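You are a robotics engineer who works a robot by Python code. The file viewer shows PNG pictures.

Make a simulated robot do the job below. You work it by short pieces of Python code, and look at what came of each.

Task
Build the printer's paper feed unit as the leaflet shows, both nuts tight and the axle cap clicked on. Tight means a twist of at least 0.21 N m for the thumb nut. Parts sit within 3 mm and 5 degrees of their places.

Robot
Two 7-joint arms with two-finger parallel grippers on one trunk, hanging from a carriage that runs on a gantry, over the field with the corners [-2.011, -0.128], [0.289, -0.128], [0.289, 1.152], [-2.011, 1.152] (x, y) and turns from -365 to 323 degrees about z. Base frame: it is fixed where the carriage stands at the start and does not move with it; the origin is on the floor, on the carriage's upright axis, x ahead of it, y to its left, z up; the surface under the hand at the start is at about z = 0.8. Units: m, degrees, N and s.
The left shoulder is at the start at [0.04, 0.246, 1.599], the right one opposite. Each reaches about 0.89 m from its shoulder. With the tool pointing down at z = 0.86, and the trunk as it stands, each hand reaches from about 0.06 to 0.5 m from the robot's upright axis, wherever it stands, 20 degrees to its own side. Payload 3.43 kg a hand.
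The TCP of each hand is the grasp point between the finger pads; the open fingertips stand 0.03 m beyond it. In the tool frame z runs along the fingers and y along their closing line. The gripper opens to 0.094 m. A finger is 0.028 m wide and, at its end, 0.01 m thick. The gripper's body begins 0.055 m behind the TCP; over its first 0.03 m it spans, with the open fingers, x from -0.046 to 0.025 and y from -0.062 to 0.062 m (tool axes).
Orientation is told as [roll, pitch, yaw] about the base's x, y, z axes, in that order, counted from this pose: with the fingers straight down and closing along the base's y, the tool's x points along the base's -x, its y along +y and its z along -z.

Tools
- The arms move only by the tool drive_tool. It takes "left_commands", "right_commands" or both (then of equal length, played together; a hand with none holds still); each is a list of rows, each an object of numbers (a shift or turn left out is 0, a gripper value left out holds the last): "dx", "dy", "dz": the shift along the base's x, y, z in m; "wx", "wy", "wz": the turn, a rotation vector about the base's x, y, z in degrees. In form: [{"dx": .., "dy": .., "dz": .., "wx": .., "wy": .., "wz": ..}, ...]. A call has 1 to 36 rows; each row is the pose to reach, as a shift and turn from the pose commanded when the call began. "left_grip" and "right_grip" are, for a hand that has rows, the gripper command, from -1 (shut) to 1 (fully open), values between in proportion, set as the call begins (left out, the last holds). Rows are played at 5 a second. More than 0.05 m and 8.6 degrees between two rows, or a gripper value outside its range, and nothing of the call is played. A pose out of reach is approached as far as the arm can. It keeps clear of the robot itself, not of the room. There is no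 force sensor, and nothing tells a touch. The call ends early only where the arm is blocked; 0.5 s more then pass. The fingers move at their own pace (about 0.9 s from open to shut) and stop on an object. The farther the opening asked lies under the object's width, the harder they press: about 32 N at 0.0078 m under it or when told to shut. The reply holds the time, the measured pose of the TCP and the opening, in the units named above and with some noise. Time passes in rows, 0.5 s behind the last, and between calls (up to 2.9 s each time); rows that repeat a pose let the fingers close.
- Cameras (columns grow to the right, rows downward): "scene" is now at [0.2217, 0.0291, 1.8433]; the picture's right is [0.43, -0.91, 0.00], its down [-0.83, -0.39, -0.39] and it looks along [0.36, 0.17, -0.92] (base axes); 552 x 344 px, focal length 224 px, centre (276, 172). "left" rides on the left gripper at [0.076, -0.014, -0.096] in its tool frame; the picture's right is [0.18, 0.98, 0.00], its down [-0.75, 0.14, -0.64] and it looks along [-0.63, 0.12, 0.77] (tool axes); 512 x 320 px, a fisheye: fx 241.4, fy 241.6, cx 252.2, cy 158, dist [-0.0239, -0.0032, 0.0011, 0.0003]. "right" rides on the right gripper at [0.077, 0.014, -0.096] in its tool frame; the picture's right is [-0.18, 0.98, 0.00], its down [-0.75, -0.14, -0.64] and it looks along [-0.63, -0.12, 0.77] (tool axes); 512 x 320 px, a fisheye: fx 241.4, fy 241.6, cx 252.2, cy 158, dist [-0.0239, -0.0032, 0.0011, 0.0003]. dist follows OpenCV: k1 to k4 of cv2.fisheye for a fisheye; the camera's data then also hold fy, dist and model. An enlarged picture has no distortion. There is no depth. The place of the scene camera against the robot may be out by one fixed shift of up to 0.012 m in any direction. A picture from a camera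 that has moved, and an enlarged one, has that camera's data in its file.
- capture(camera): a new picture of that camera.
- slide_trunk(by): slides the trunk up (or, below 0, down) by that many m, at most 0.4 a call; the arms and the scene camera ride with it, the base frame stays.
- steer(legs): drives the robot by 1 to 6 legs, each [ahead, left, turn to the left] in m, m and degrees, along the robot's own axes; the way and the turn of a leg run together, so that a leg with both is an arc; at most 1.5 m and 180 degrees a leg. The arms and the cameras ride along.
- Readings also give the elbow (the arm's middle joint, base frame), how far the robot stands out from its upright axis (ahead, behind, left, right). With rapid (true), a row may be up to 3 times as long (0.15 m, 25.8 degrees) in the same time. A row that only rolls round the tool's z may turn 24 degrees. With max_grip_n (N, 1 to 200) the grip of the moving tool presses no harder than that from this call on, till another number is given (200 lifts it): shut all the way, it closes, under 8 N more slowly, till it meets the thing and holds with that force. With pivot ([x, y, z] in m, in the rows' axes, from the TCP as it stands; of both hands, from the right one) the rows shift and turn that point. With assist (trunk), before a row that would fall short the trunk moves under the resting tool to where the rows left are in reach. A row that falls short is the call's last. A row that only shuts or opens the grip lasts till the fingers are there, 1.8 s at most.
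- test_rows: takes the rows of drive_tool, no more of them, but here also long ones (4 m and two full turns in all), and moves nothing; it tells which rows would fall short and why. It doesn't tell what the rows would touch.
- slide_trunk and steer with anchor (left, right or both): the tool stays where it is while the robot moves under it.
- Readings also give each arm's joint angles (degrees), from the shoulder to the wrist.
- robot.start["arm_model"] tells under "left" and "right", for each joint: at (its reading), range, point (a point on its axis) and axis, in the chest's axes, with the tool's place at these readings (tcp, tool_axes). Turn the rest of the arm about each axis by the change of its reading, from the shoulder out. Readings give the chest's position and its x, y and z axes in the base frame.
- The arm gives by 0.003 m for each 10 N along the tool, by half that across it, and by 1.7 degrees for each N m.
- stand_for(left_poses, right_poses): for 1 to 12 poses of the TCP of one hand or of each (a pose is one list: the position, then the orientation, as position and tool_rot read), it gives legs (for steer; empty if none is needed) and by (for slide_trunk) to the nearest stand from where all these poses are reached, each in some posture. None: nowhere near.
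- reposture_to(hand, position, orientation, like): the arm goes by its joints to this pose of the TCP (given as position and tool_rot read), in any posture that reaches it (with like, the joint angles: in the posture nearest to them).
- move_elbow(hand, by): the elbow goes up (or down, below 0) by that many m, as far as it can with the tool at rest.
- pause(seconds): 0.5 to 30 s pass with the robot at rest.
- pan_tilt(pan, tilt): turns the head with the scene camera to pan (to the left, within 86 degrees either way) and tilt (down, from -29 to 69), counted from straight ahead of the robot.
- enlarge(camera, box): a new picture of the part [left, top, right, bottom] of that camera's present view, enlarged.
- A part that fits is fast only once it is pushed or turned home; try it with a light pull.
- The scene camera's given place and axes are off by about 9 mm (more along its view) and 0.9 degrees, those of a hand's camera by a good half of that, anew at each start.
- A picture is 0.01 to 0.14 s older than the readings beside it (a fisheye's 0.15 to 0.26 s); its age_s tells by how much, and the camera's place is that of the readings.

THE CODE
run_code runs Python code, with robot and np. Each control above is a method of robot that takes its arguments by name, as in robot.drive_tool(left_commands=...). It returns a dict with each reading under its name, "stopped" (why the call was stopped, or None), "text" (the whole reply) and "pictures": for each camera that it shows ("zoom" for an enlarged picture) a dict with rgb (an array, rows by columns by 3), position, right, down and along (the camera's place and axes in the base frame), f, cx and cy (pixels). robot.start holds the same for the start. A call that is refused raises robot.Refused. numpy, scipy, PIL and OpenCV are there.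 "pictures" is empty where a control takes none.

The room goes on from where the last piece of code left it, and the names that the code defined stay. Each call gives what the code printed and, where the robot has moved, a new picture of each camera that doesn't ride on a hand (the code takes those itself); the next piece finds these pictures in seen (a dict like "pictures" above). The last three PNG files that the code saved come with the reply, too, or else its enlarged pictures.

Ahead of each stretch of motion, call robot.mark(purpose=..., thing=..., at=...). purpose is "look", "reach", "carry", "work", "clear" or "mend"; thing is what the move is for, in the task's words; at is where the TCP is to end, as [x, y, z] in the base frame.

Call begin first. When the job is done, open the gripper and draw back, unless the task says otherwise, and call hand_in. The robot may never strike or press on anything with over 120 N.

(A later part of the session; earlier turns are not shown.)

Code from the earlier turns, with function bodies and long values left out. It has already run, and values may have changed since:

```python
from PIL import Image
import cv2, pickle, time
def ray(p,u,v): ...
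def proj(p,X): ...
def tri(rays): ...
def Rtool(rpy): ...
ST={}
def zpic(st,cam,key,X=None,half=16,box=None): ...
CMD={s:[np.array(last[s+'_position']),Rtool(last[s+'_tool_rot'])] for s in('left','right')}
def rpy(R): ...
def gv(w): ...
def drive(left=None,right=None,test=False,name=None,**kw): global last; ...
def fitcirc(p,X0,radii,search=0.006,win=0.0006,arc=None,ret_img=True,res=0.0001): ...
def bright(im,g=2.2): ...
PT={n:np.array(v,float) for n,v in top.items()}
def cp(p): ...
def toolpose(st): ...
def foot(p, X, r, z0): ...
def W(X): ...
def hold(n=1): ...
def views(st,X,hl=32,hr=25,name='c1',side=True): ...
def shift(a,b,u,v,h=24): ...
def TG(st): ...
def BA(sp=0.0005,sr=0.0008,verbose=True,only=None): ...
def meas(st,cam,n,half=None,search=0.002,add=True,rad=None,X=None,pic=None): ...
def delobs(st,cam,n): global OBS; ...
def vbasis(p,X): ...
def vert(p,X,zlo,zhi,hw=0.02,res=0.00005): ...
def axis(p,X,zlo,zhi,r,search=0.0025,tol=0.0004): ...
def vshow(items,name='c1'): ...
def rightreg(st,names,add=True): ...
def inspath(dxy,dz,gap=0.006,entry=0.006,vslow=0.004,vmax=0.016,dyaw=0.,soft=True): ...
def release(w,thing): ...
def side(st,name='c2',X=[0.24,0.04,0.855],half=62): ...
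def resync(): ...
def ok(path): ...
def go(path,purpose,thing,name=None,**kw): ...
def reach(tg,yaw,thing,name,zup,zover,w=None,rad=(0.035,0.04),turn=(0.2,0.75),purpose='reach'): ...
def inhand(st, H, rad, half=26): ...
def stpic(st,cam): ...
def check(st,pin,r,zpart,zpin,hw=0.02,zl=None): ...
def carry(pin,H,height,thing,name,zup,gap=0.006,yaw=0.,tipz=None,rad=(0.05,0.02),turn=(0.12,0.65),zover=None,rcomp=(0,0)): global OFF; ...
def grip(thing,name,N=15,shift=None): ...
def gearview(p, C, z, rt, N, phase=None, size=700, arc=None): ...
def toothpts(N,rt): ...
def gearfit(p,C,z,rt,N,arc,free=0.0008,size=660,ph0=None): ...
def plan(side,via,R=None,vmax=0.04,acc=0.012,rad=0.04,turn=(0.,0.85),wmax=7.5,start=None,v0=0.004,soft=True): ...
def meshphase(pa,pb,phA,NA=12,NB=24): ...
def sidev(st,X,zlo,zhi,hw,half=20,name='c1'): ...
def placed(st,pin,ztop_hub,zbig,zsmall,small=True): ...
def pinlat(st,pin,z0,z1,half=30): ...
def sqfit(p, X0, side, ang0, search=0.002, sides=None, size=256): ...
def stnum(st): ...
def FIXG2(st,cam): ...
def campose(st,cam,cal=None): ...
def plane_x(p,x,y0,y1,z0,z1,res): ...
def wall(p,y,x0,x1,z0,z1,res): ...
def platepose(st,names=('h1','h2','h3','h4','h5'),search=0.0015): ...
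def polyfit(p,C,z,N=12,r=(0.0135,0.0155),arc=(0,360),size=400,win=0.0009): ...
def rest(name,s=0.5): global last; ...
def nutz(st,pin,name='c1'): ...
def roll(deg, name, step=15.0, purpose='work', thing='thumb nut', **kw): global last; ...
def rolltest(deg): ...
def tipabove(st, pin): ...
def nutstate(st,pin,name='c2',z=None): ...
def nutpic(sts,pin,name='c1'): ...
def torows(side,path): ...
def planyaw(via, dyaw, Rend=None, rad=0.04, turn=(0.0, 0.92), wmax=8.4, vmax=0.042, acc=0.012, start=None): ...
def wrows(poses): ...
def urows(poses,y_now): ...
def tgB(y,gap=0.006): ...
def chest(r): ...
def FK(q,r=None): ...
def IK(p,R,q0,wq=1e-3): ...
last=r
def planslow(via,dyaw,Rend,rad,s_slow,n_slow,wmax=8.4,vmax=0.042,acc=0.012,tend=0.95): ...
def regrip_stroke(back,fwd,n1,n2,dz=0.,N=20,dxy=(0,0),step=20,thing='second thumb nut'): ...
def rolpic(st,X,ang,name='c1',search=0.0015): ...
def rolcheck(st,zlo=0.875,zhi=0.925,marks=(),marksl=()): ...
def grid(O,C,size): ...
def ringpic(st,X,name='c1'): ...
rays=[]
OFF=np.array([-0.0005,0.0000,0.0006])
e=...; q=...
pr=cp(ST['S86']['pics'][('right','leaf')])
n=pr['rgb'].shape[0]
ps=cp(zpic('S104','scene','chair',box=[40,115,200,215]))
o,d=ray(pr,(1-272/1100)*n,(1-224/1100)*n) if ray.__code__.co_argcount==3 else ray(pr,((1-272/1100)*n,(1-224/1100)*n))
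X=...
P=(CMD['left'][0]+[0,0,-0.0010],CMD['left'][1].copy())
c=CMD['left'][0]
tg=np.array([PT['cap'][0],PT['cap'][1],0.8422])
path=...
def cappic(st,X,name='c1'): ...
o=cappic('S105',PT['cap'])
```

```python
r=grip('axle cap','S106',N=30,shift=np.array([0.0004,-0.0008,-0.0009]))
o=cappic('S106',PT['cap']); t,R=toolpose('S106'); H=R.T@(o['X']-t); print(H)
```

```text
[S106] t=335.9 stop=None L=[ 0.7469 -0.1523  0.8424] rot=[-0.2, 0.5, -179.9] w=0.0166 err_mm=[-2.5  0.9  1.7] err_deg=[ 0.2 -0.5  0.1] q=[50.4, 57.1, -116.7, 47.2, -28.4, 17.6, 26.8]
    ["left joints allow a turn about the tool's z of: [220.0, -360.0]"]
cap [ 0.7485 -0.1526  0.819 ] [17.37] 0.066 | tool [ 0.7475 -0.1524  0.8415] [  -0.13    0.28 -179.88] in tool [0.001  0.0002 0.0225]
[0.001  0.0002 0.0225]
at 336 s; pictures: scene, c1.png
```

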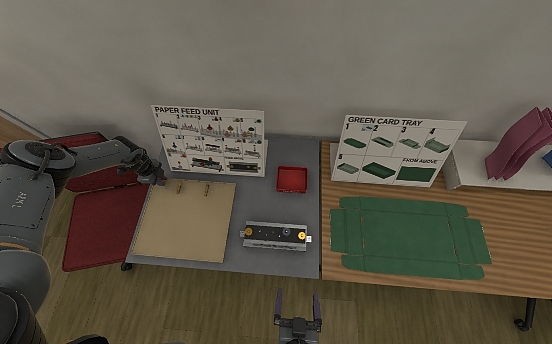

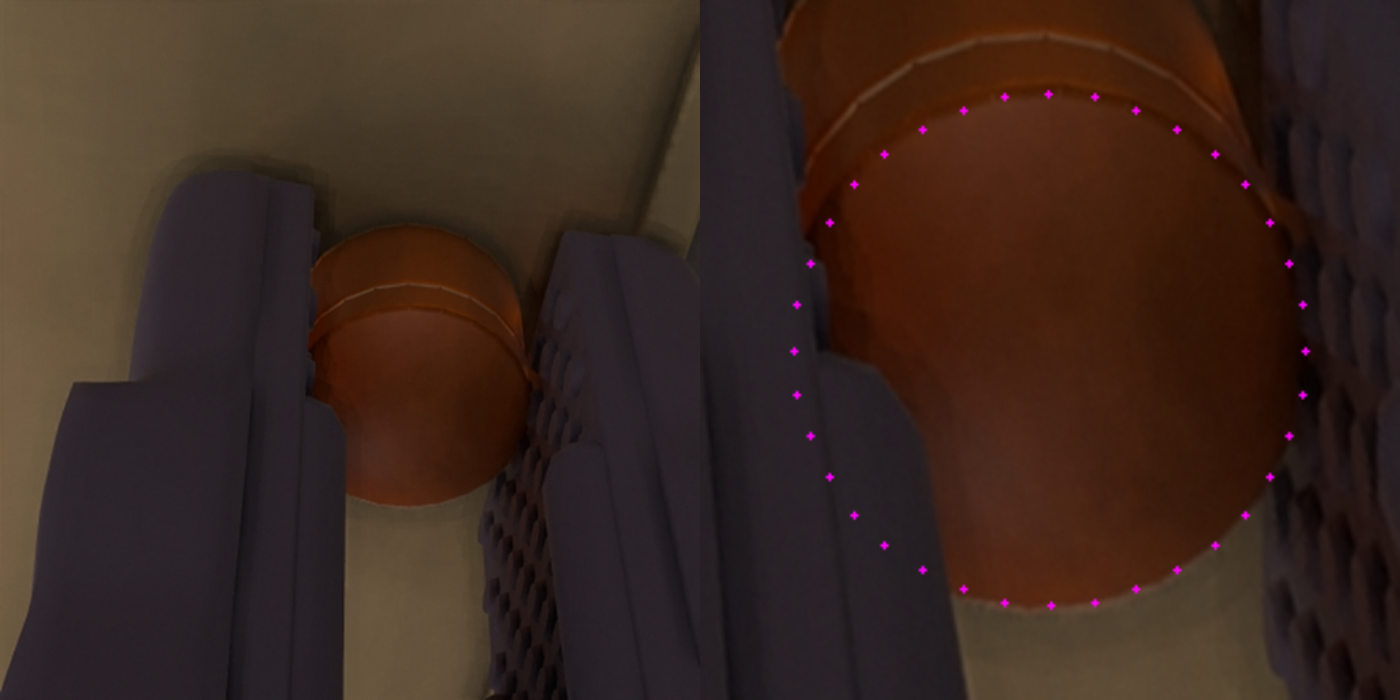

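```python
H=np.array([0.0012,0.0001,0.0225]); RH=0.012; yw=142.; OFF=np.array([-0.0008,0.0002,0.0002])
R=Rtool([0,0,yw]); tg=PT['p5']+[0.0003,0,0.0040]-R@(H+[0,0,RH]); c=CMD['left'][0]
path=plan('left',[[c[0],c[1],0.90],[0.33,-0.012,0.975],W([tg[0],tg[1],0.978]),W(tg)],R,rad=[0.035,0.04,0.018],turn=(0.2,0.7),vmax=0.045)
print(len(path),yw); print(np.round([p[0] for p in path[-10:]],3))
go(path,'carry','axle cap','S107'); rest('S108')
def capcheck(st,zlo=0.895,zhi=0.935):
    X=np.array([PT['p5'][0],PT['p5'][1],0.912]); pr_=cp(zpic(st,'right','v',X,16)); pl_=cp(zpic(st,'left','v',X,50)); t,R=toolpose(st); P=t+R@H
    er=vbasis(pr_,X)[0]; el=vbasis(pl_,X)[0]; print('tool',t,rpy(R).round(2),'cap top by readings',P,'side s',round((P-X)@er*1000,2),'left s',round((P-X)@el*1000,2),'er',er[:2].round(3),'el',el[:2].round(3))
    vshow([(pr_,X,zlo,zhi,0.02,[]),(pl_,X,0.87,0.95,0.025,[])]); return pr_,pl_,er,el
pr_,pl_,er,el=capcheck('S108')
```

```text
23 142.0
[[0.286 0.003 0.976]
 [0.252 0.015 0.977]
 [0.225 0.024 0.977]
 [0.205 0.031 0.973]
 [0.201 0.033 0.959]
 [0.201 0.033 0.953]
 [0.201 0.033 0.951]
 [0.201 0.033 0.95 ]
 [0.201 0.033 0.95 ]
 [0.201 0.033 0.95 ]]
[S107] t=340.6 stop=None L=[0.2009 0.0334 0.9506] rot=[-0.4, 0.1, 142.2] w=0.0166 err_mm=[0.1 0.7 0.9] err_deg=[ 0.25 -0.32  0.2 ] q=[66.4, 16.3, -109.5, 93.6, -65.2, -23.9, 58.4]
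    ["left joints allow a turn about the tool's z of: [250.0, -120.0]"]
[S108] t=341.1 L=[0.2008, 0.0333, 0.9507] rot=[-0.4, 0.1, 142.2] w=0.0166 err=[0.  0.6 1. ]
tool [0.2006 0.0327 0.9507] [ -0.29   0.13 142.22] cap top by readings [0.2016 0.0319 0.9282] side s -0.96 left s 0.24 er [-0.997 -0.073] el [0.42  0.908]
at 341 s; pictures: scene, c1.png
```

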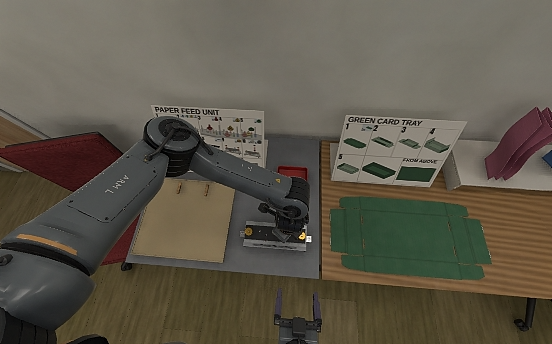

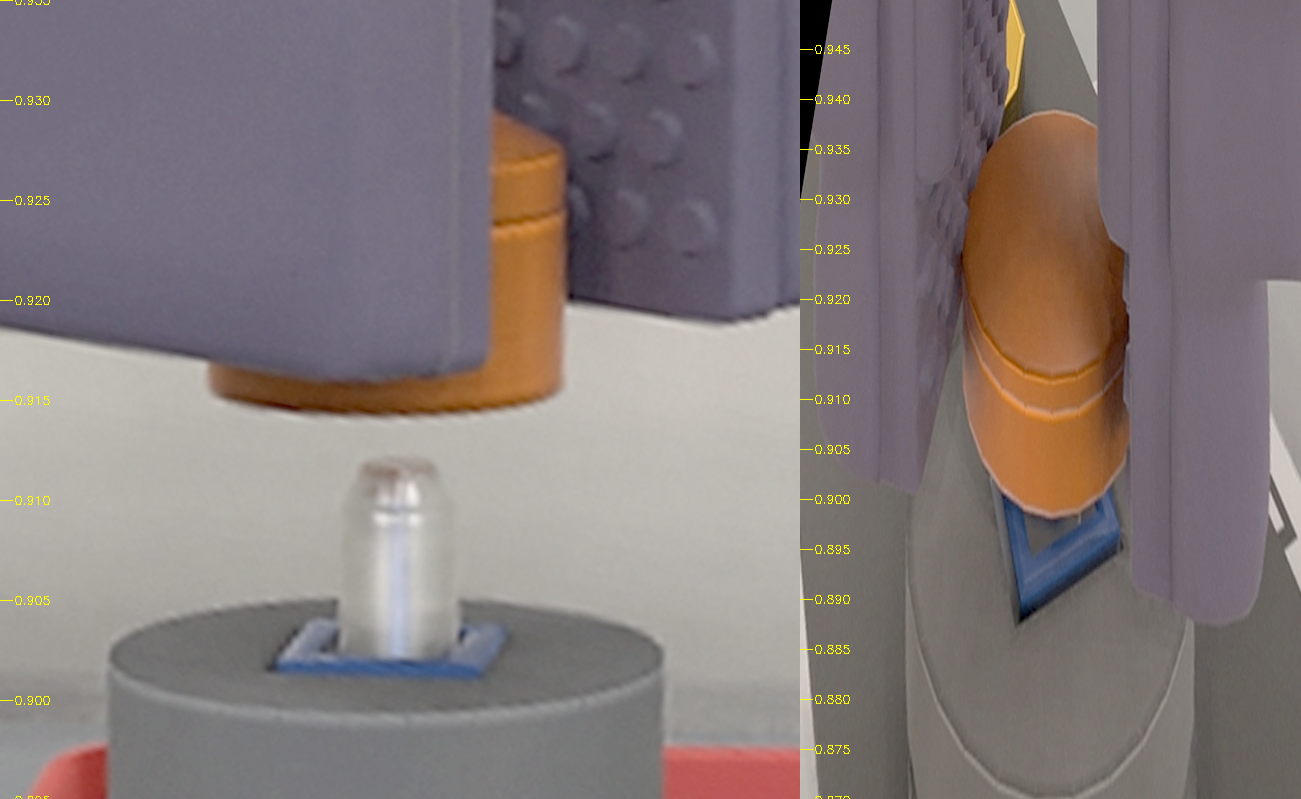

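```python
path=inspath((-0.0006,0.0),-0.0125,gap=0.0035,entry=0.004,vslow=0.003,vmax=0.004)
r=go(path,'carry','axle cap','S109'); print(CMD['left'][0])
pr_,pl_,er,el=capcheck('S109')
```

```text
[S109] t=342.6 stop=None L=[0.1983 0.0327 0.9404] rot=[-0.4, 0.1, 142.2] w=0.0166 err_mm=[-1.9 -0.   3.2] err_deg=[ 0.25 -0.32  0.2 ] q=[65.3, 15.7, -110.0, 91.6, -63.9, -24.2, 57.0]
    ["left joints allow a turn about the tool's z of: [250.0, -130.0]"]
[0.2002 0.0327 0.9372]
tool [0.1991 0.0331 0.9397] [ -0.38   0.08 142.21] cap top by readings [0.2001 0.0324 0.9172] side s 0.43 left s 0.04 er [-0.997 -0.073] el [0.425 0.905]
at 343 s; pictures: scene, c1.png
```

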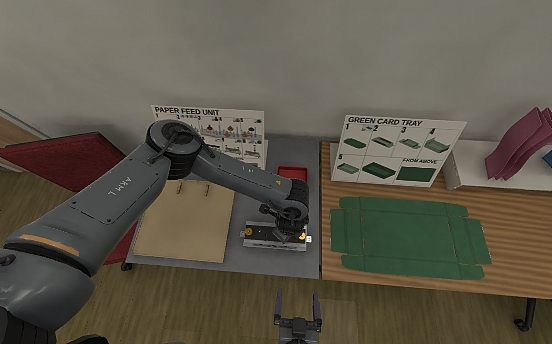

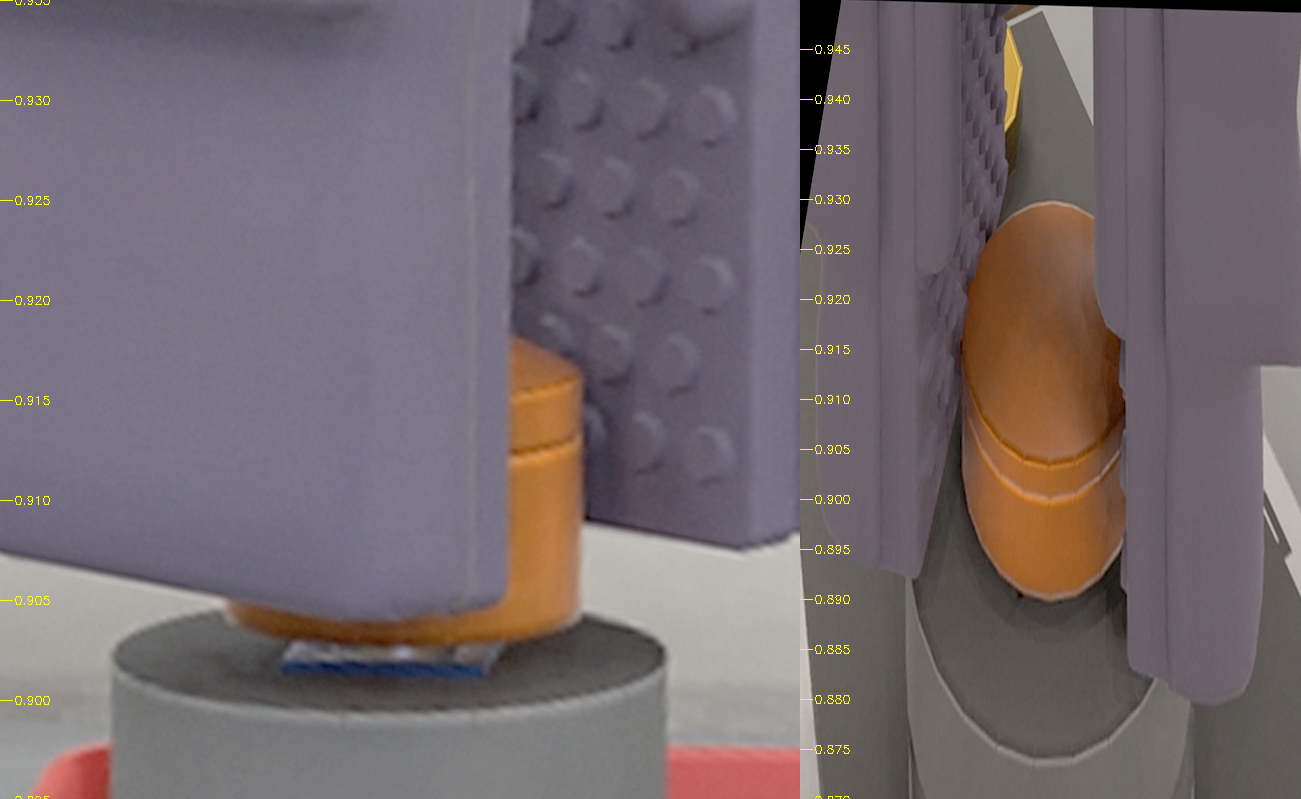

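```python
p0,Ra=CMD['left']; CAP0=p0.copy()
path=[(p0+[0.0002,0,-z],Ra) for z in(0.0015,0.0035,0.0055,0.007,0.008)]
r=go(path,'work','axle cap','S110')
pr_,pl_,er,el=capcheck('S110')
```

```text
[S110] t=343.8 stop=None L=[0.2002 0.0326 0.9386] rot=[-0.5, 0.1, 142.0] w=0.0167 err_mm=[-0.2 -0.1  9.4] err_deg=[ 0.33 -0.39  0.  ] q=[65.1, 15.5, -110.0, 91.1, -63.8, -24.0, 56.6]
    ["left joints allow a turn about the tool's z of: [250.0, -130.0]"]
tool [0.2002 0.0322 0.9376] [ -0.58   0.24 142.02] cap top by readings [0.2013 0.0315 0.9151] side s -0.67 left s -0.21 er [-0.997 -0.073] el [0.434 0.901]
at 344 s; pictures: scene, c1.png
```

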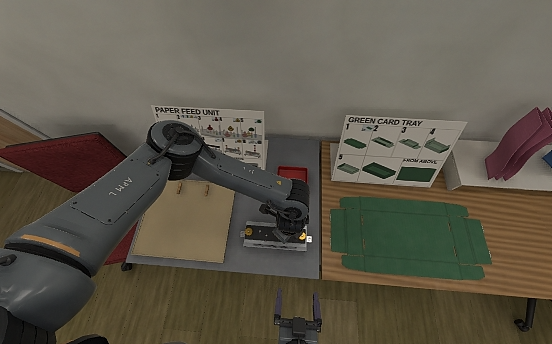

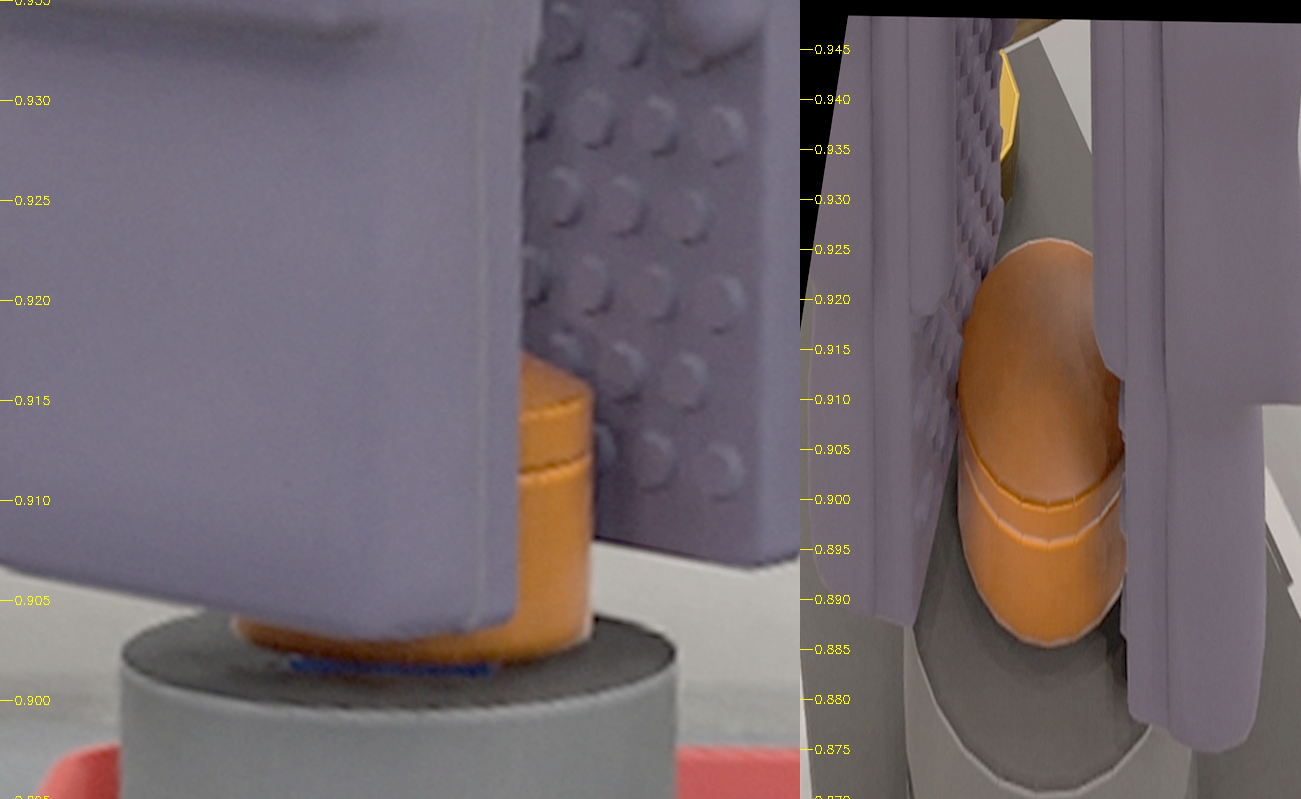

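```python
p0,Ra=CMD['left']; L=0.9394-p0[2]
path=[(p0+[0,0,L*u],Ra) for u in(0.25,0.55,0.8,0.94,1.0)]
r=go(path,'work','axle cap','S111')
pr_,pl_,er,el=capcheck('S111')
```

```text
[S111] t=344.9 stop=None L=[0.2003 0.0327 0.9385] rot=[-0.3, 0.1, 142.2] w=0.0166 err_mm=[-0.1 -0.  -0.9] err_deg=[ 0.18 -0.26  0.2 ] q=[65.1, 15.8, -110.0, 91.5, -63.6, -24.5, 56.7]
    ["left joints allow a turn about the tool's z of: [250.0, -130.0]"]
tool [0.2004 0.0329 0.9376] [ -0.17   0.15 142.17] cap top by readings [0.2014 0.0321 0.9151] side s -0.82 left s 0.3 er [-0.997 -0.073] el [0.417 0.909]
at 345 s; pictures: scene, c1.png
```

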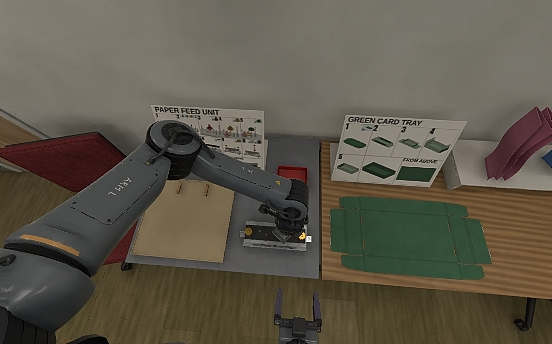

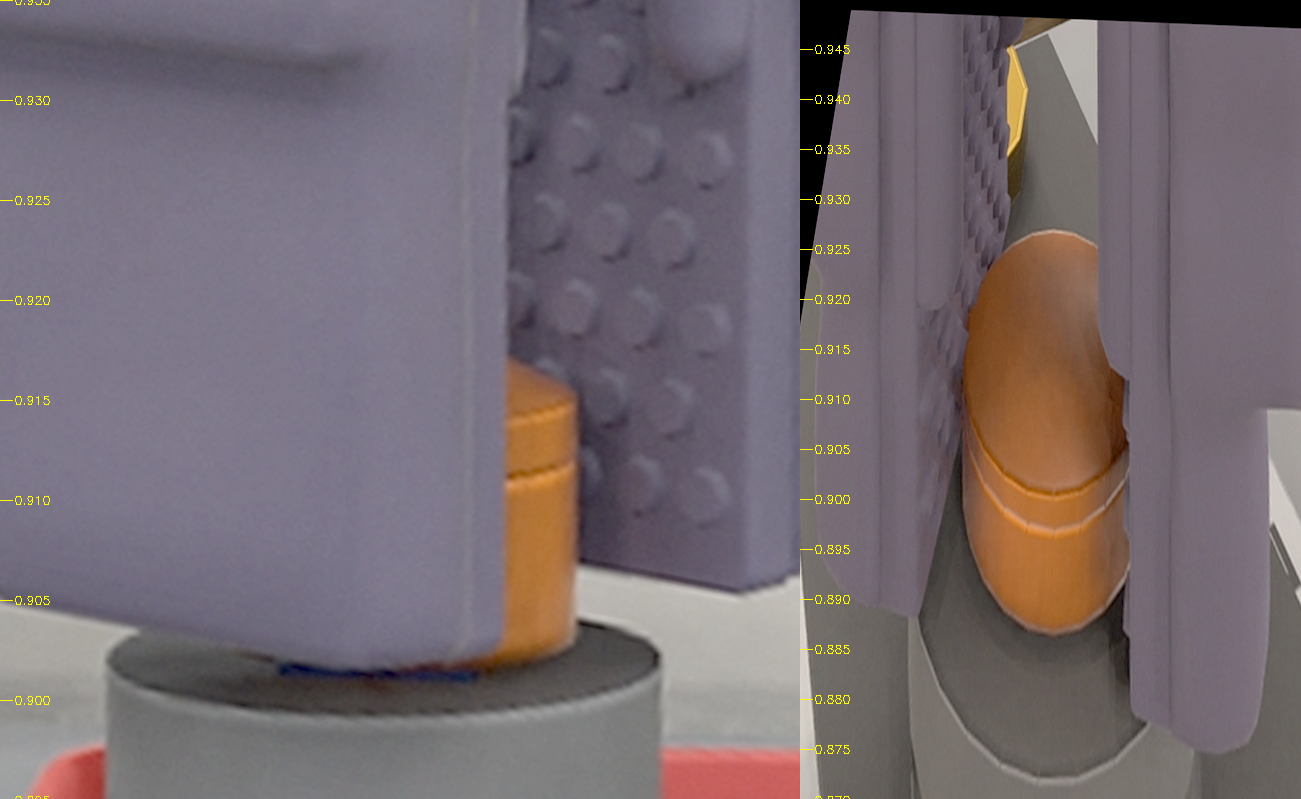

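```python
p0,Ra=CMD['left']
path=[(p0+[0,0,z],Ra) for z in(0.0009,0.0017,0.0017)]
r=go(path,'work','axle cap','S112')
pr_,pl_,er,el=capcheck('S112')
```

```text
[S112] t=345.6 stop=None L=[0.2005 0.0326 0.9415] rot=[-0.4, 0.2, 142.2] w=0.0166 err_mm=[ 0.1 -0.1  0.4] err_deg=[ 0.19 -0.4   0.2 ] q=[65.4, 15.9, -109.7, 92.0, -64.3, -24.2, 57.2]
    ["left joints allow a turn about the tool's z of: [250.0, -130.0]"]
tool [0.2008 0.0328 0.9411] [ -0.38   0.18 142.19] cap top by readings [0.2018 0.032  0.9186] side s -1.24 left s 0.46 er [-0.997 -0.073] el [0.42  0.908]
at 346 s; pictures: scene, c1.png
```

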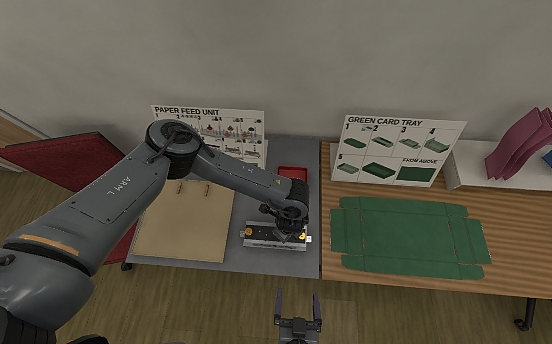

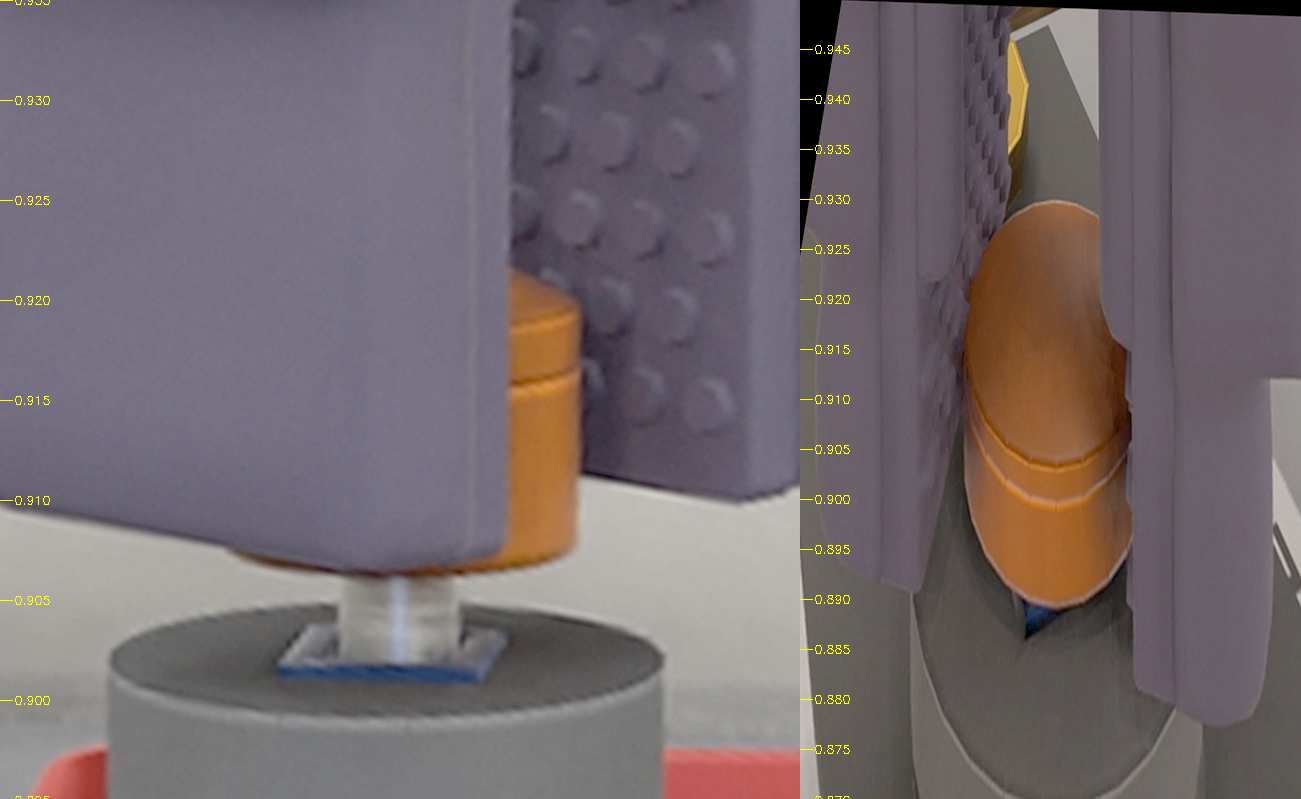

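```python
p0,Ra=CMD['left']
path=[(p0+[0,0,z],Ra) for z in(0.002,0.0045,0.0058,0.006)]
r=go(path,'mend','axle cap','S113')
pr_,pl_,er,el=capcheck('S113'); print(CMD['left'][0])
```

```text
[S113] t=346.7 stop=None L=[0.2001 0.0327 0.9493] rot=[-0.4, 0.2, 142.2] w=0.0166 err_mm=[-0.3 -0.   2.2] err_deg=[ 0.19 -0.4   0.2 ] q=[65.9, 16.3, -109.3, 93.0, -65.1, -24.1, 57.8]
    ["left joints allow a turn about the tool's z of: [250.0, -120.0]"]
tool [0.2    0.0323 0.9481] [ -0.38   0.09 142.2 ] cap top by readings [0.201  0.0316 0.9256] side s -0.37 left s -0.28 er [-0.997 -0.073] el [0.429 0.903]
[0.2004 0.0327 0.9471]
at 347 s; pictures: scene, c1.png
```

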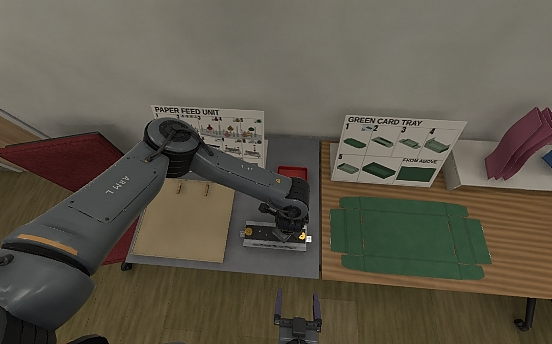

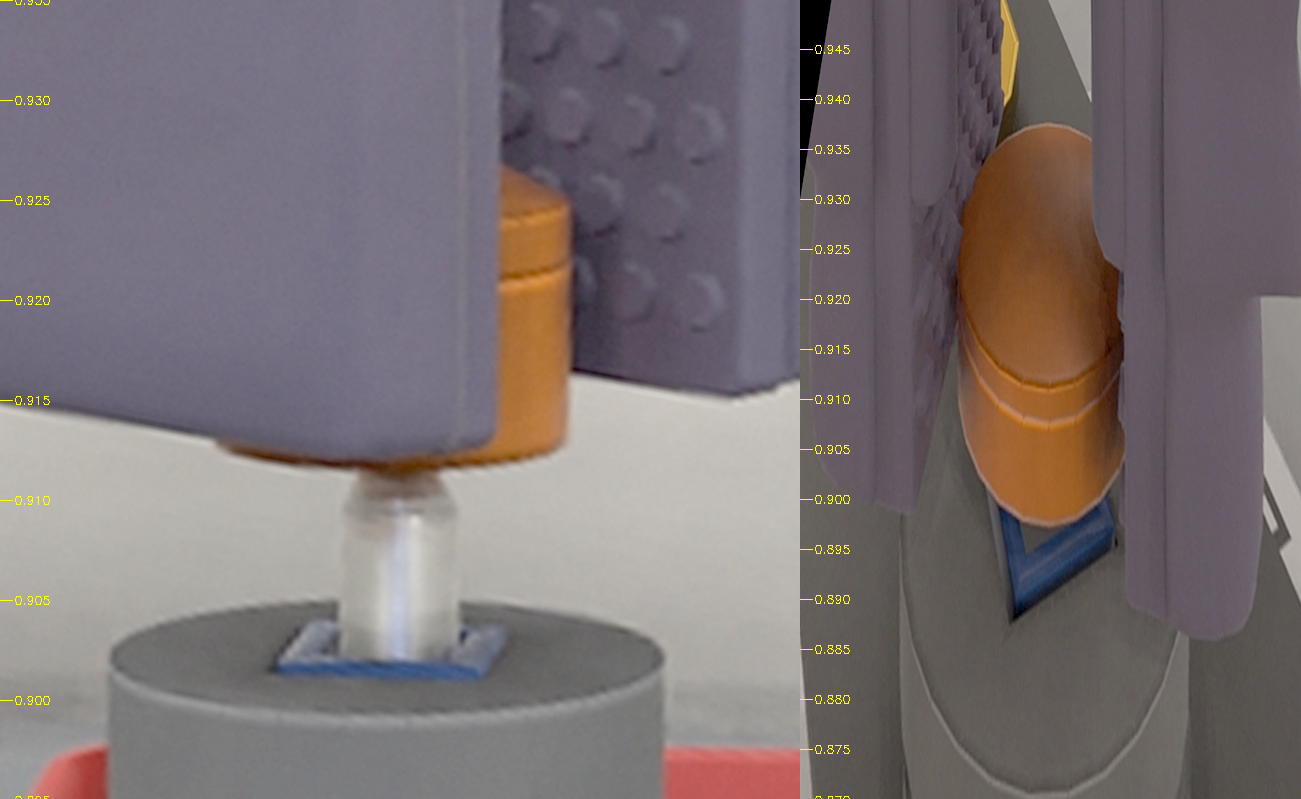

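```python
p0,Ra=CMD['left']; L=p0[2]-0.9283
path=[(p0+[-0.0003,0,-z],Ra) for z in(0.001,0.0035,0.0065,0.0095,0.0122,0.0148,0.017,L-0.0004,L)]
r=go(path,'mend','axle cap','S114')
pr_,pl_,er,el=capcheck('S114'); print(CMD['left'][0])
```

```text
[S114] t=348.6 stop=None L=[0.1981 0.0322 0.9378] rot=[-0.5, 0.2, 142.1] w=0.0166 err_mm=[-2.  -0.5  9.5] err_deg=[ 0.27 -0.47  0.1 ] q=[64.8, 15.6, -109.7, 91.0, -64.0, -24.3, 56.4]
    ["left joints allow a turn about the tool's z of: [250.0, -130.0]"]
tool [0.1989 0.032  0.9372] [ -0.47   0.19 142.09] cap top by readings [0.1999 0.0313 0.9147] side s 0.69 left s -0.99 er [-0.997 -0.073] el [0.44  0.898]
[0.2001 0.0327 0.9283]
at 349 s; pictures: scene, c1.png
```

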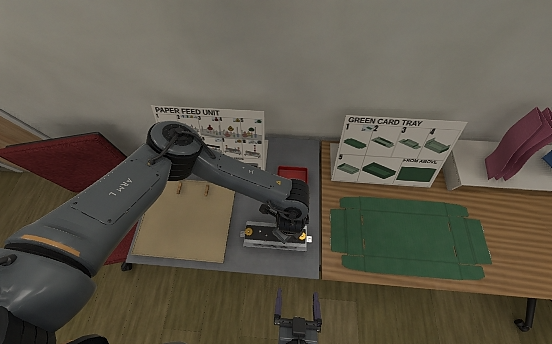

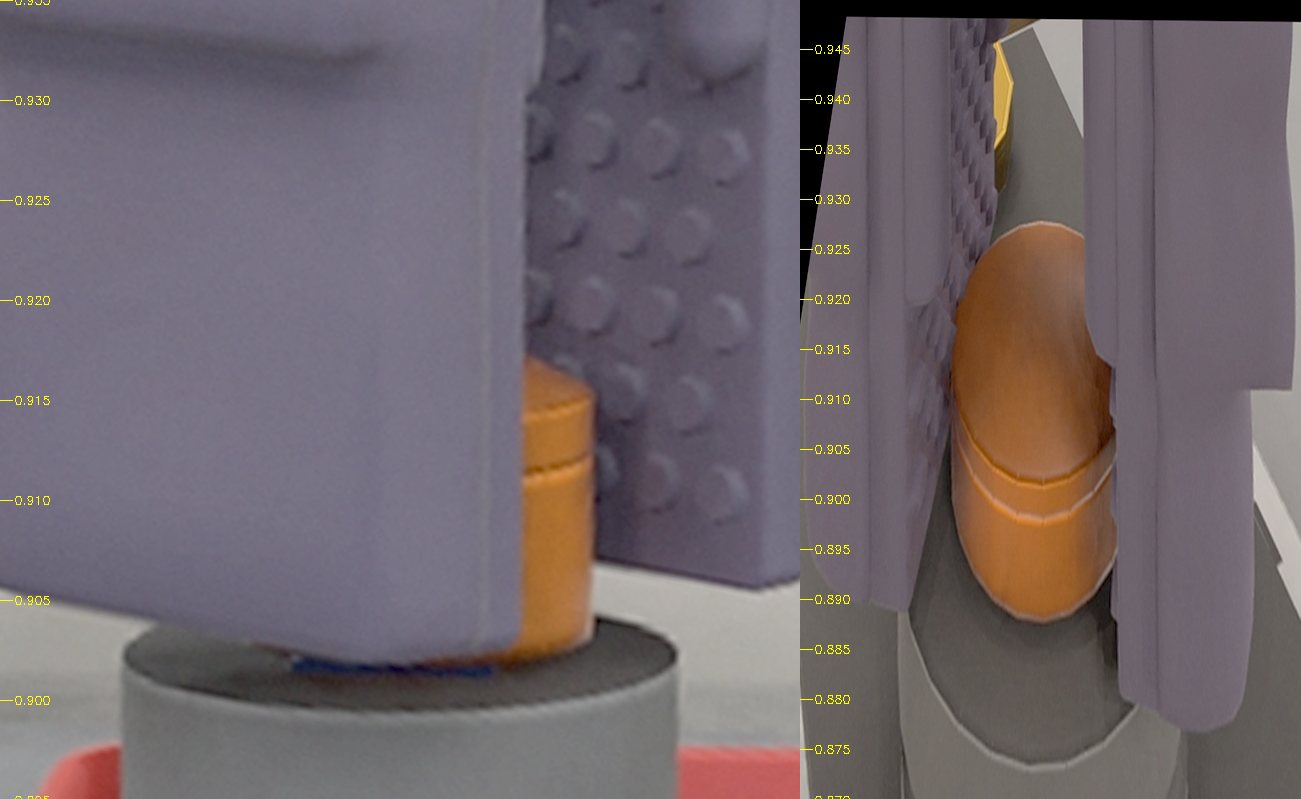

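```python
p0,Ra=CMD['left']; L=0.9380-p0[2]
path=[(p0+[0.0002,0,L*u],Ra) for u in(0.25,0.55,0.8,0.94,1.0,1.0)]
r=go(path,'work','axle cap','S115')
pr_,pl_,er,el=capcheck('S115'); print(CMD['left'][0])
```

```text
[S115] t=349.9 stop=None L=[0.1983 0.0322 0.9377] rot=[-0.4, 0.1, 142.2] w=0.0166 err_mm=[-2.  -0.5 -0.3] err_deg=[ 0.25 -0.32  0.2 ] q=[64.8, 15.9, -109.6, 91.2, -63.9, -24.4, 56.3]
    ["left joints allow a turn about the tool's z of: [250.0, -130.0]"]
tool [0.1991 0.0327 0.937 ] [ -0.37   0.1  142.19] cap top by readings [0.2002 0.0319 0.9145] side s 0.44 left s -0.33 er [-0.997 -0.073] el [0.429 0.903]
[0.2003 0.0327 0.938 ]
at 350 s; pictures: scene, c1.png
```

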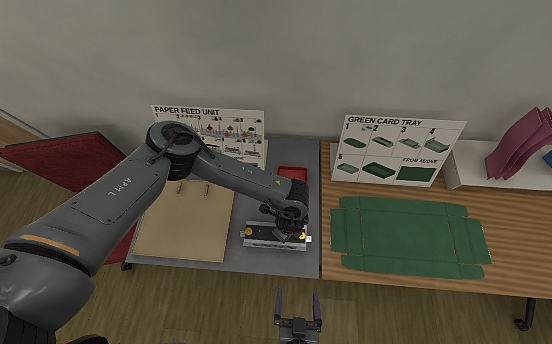

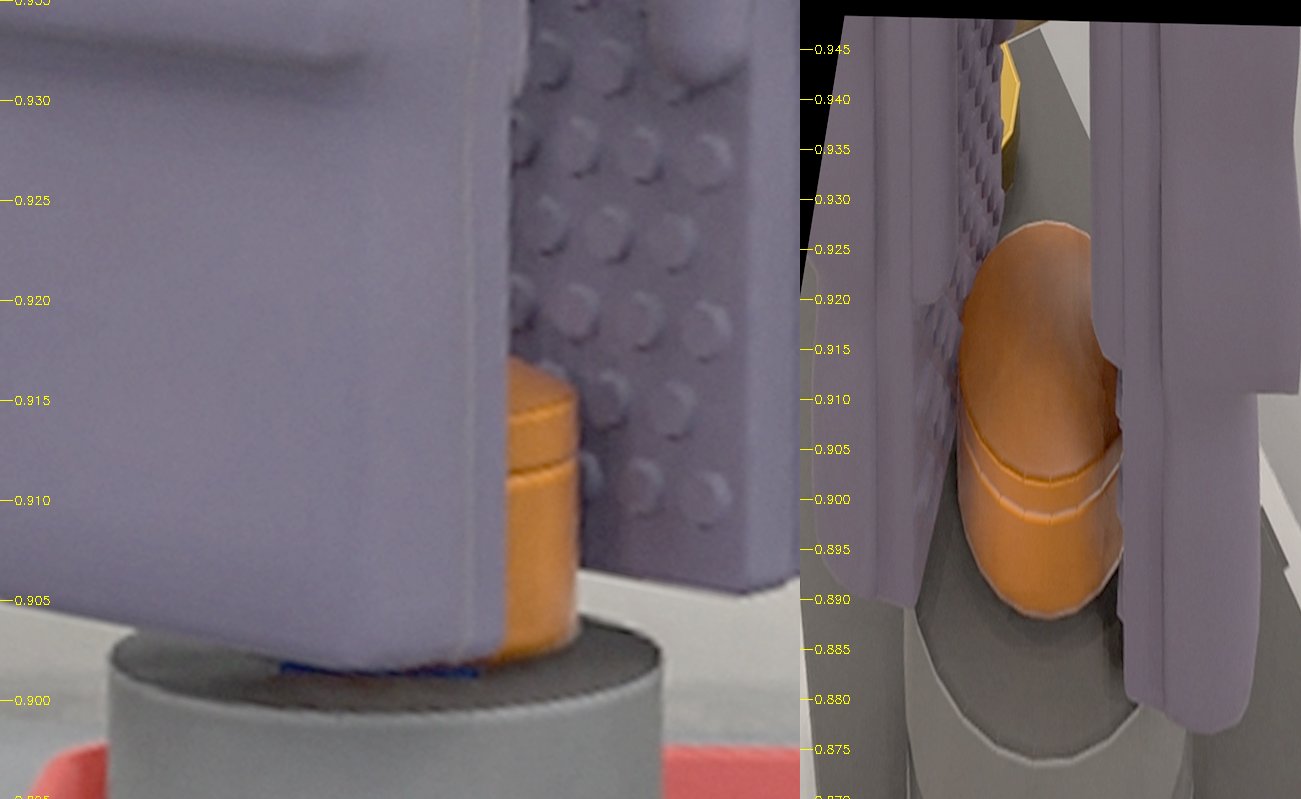

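```python
r=release(0.040,'axle cap'); assert r['left_gripper_width']>0.035
c=CMD['left'][0]
path=plan('left',[[c[0],c[1],1.0],[0.36,0.07,1.05]],None,rad=[0.04],vmax=0.04)
r=go(path,'clear','axle cap','S116',left_grip=1)
X=np.array([PT['p5'][0],PT['p5'][1],0.895]); p=cp(zpic('S116','right','fin',X,24)); vshow([(p,X,0.86,0.92,0.024,[])],'c1')
side('S116','c2',X=[0.245,0.04,0.858],half=84)
q=zpic('S116','scene','fin',[0.245,0.04,0.86],26); Image.fromarray(q['rgb']).resize((1380,860),Image.LANCZOS).save('c3.png')
```

```text
[None] t=350.9 stop=None L=[0.2002 0.0308 0.9405] rot=[-0.2, 0.3, 142.2] w=0.0397 err_mm=[-0.1 -1.9  2.5] err_deg=[-0.03 -0.36  0.2 ] q=[64.9, 15.8, -109.6, 91.4, -64.1, -24.9, 56.7]
    ["left joints allow a turn about the tool's z of: [250.0, -130.0]"]
[S116] t=353.6 stop=None L=[0.3592 0.0699 1.0507] rot=[-0.1, 0.3, 142.2] w=0.0934 err_mm=[-0.8 -0.1  0.7] err_deg=[-0.11 -0.3   0.2 ] q=[76.9, 43.2, -113.7, 132.0, -71.4, -28.8, 68.5]
    ["left joints allow a turn about the tool's z of: [240.0, -100.0]"]
at 354 s; pictures: scene, c1.png, c2.png, c3.png
```

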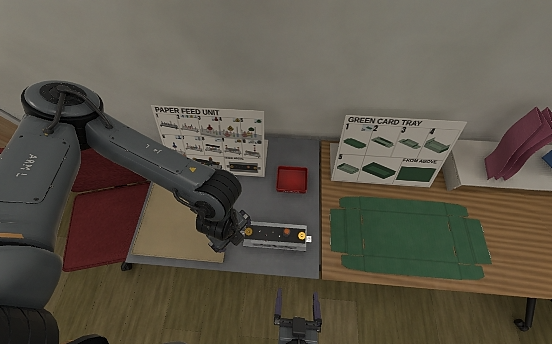

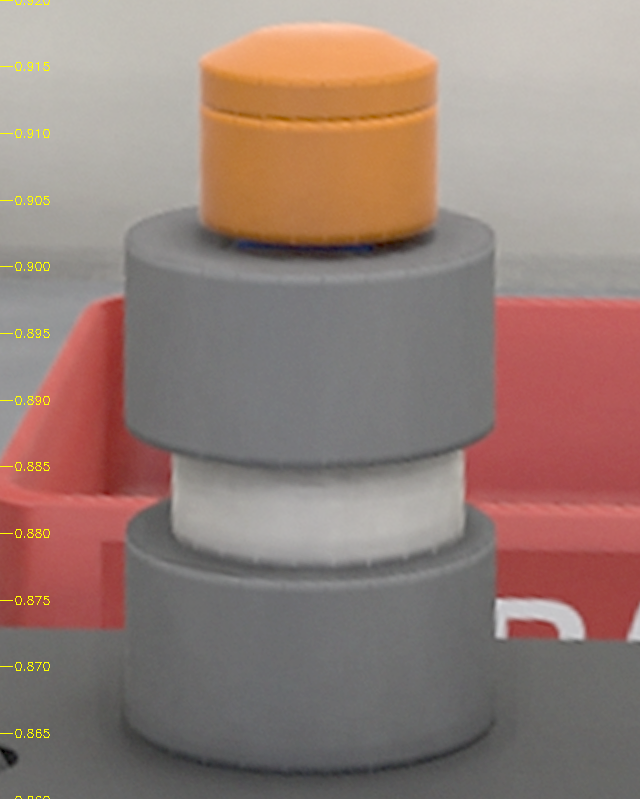

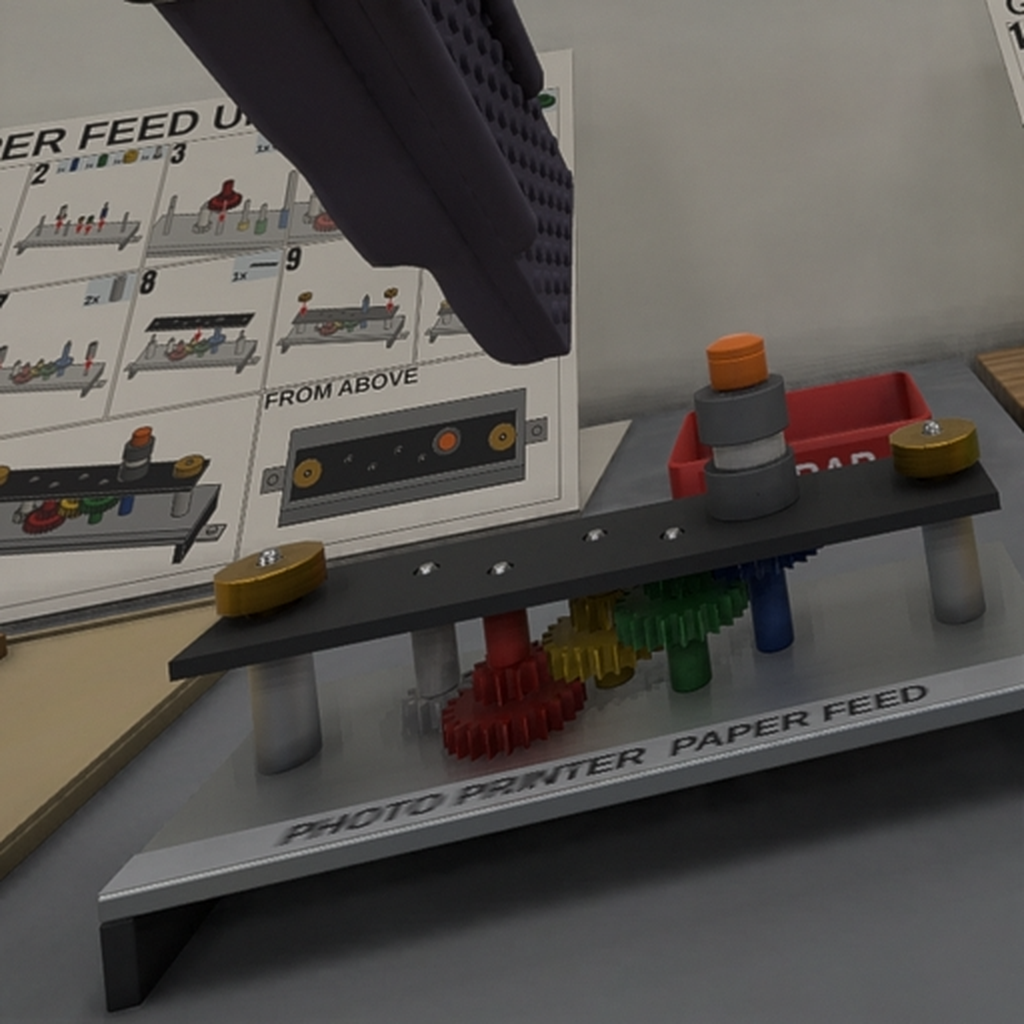

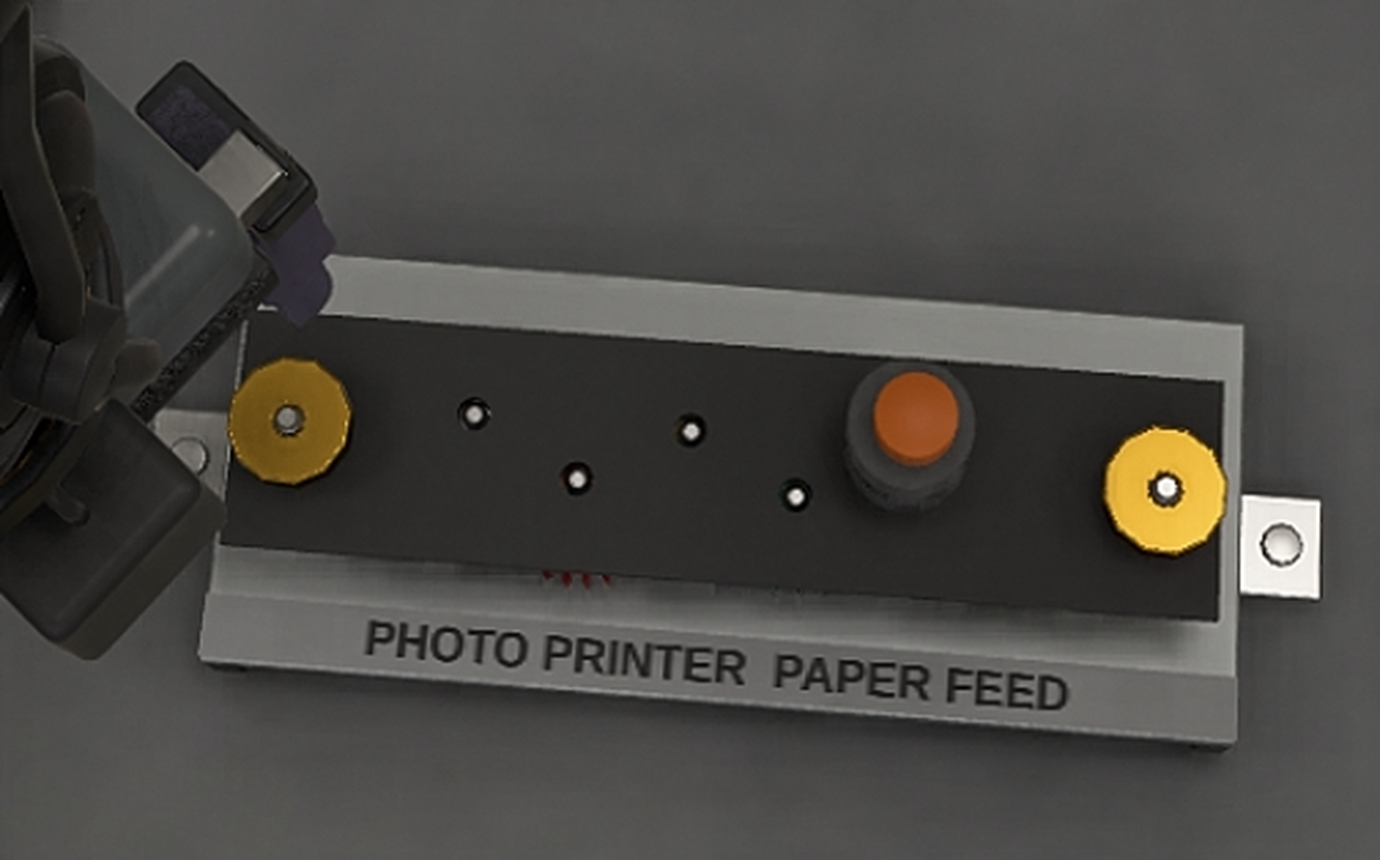

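```python
q=zpic('S116','scene','leafall',box=[145,100,273,180]); Image.fromarray(q['rgb']).resize((1380,860),Image.LANCZOS).save('c1.png')
items=[]
for n in('pA','pB'):
    X=np.array([PT[n][0],PT[n][1],0.872]); items.append((cp(zpic('S116','right','fin'+n,X,20)),X,0.85,0.895,0.018,[]))
vshow(items,'c2')
p=cp(zpic('S116','right','gears',[0.25,0.038,0.842],42)); Image.fromarray(bright(p['rgb'])[::-1,::-1]).resize((1000,1000),Image.LANCZOS).save('c3.png')
```

```text
at 354 s; pictures: c1.png, c2.png, c3.png
```

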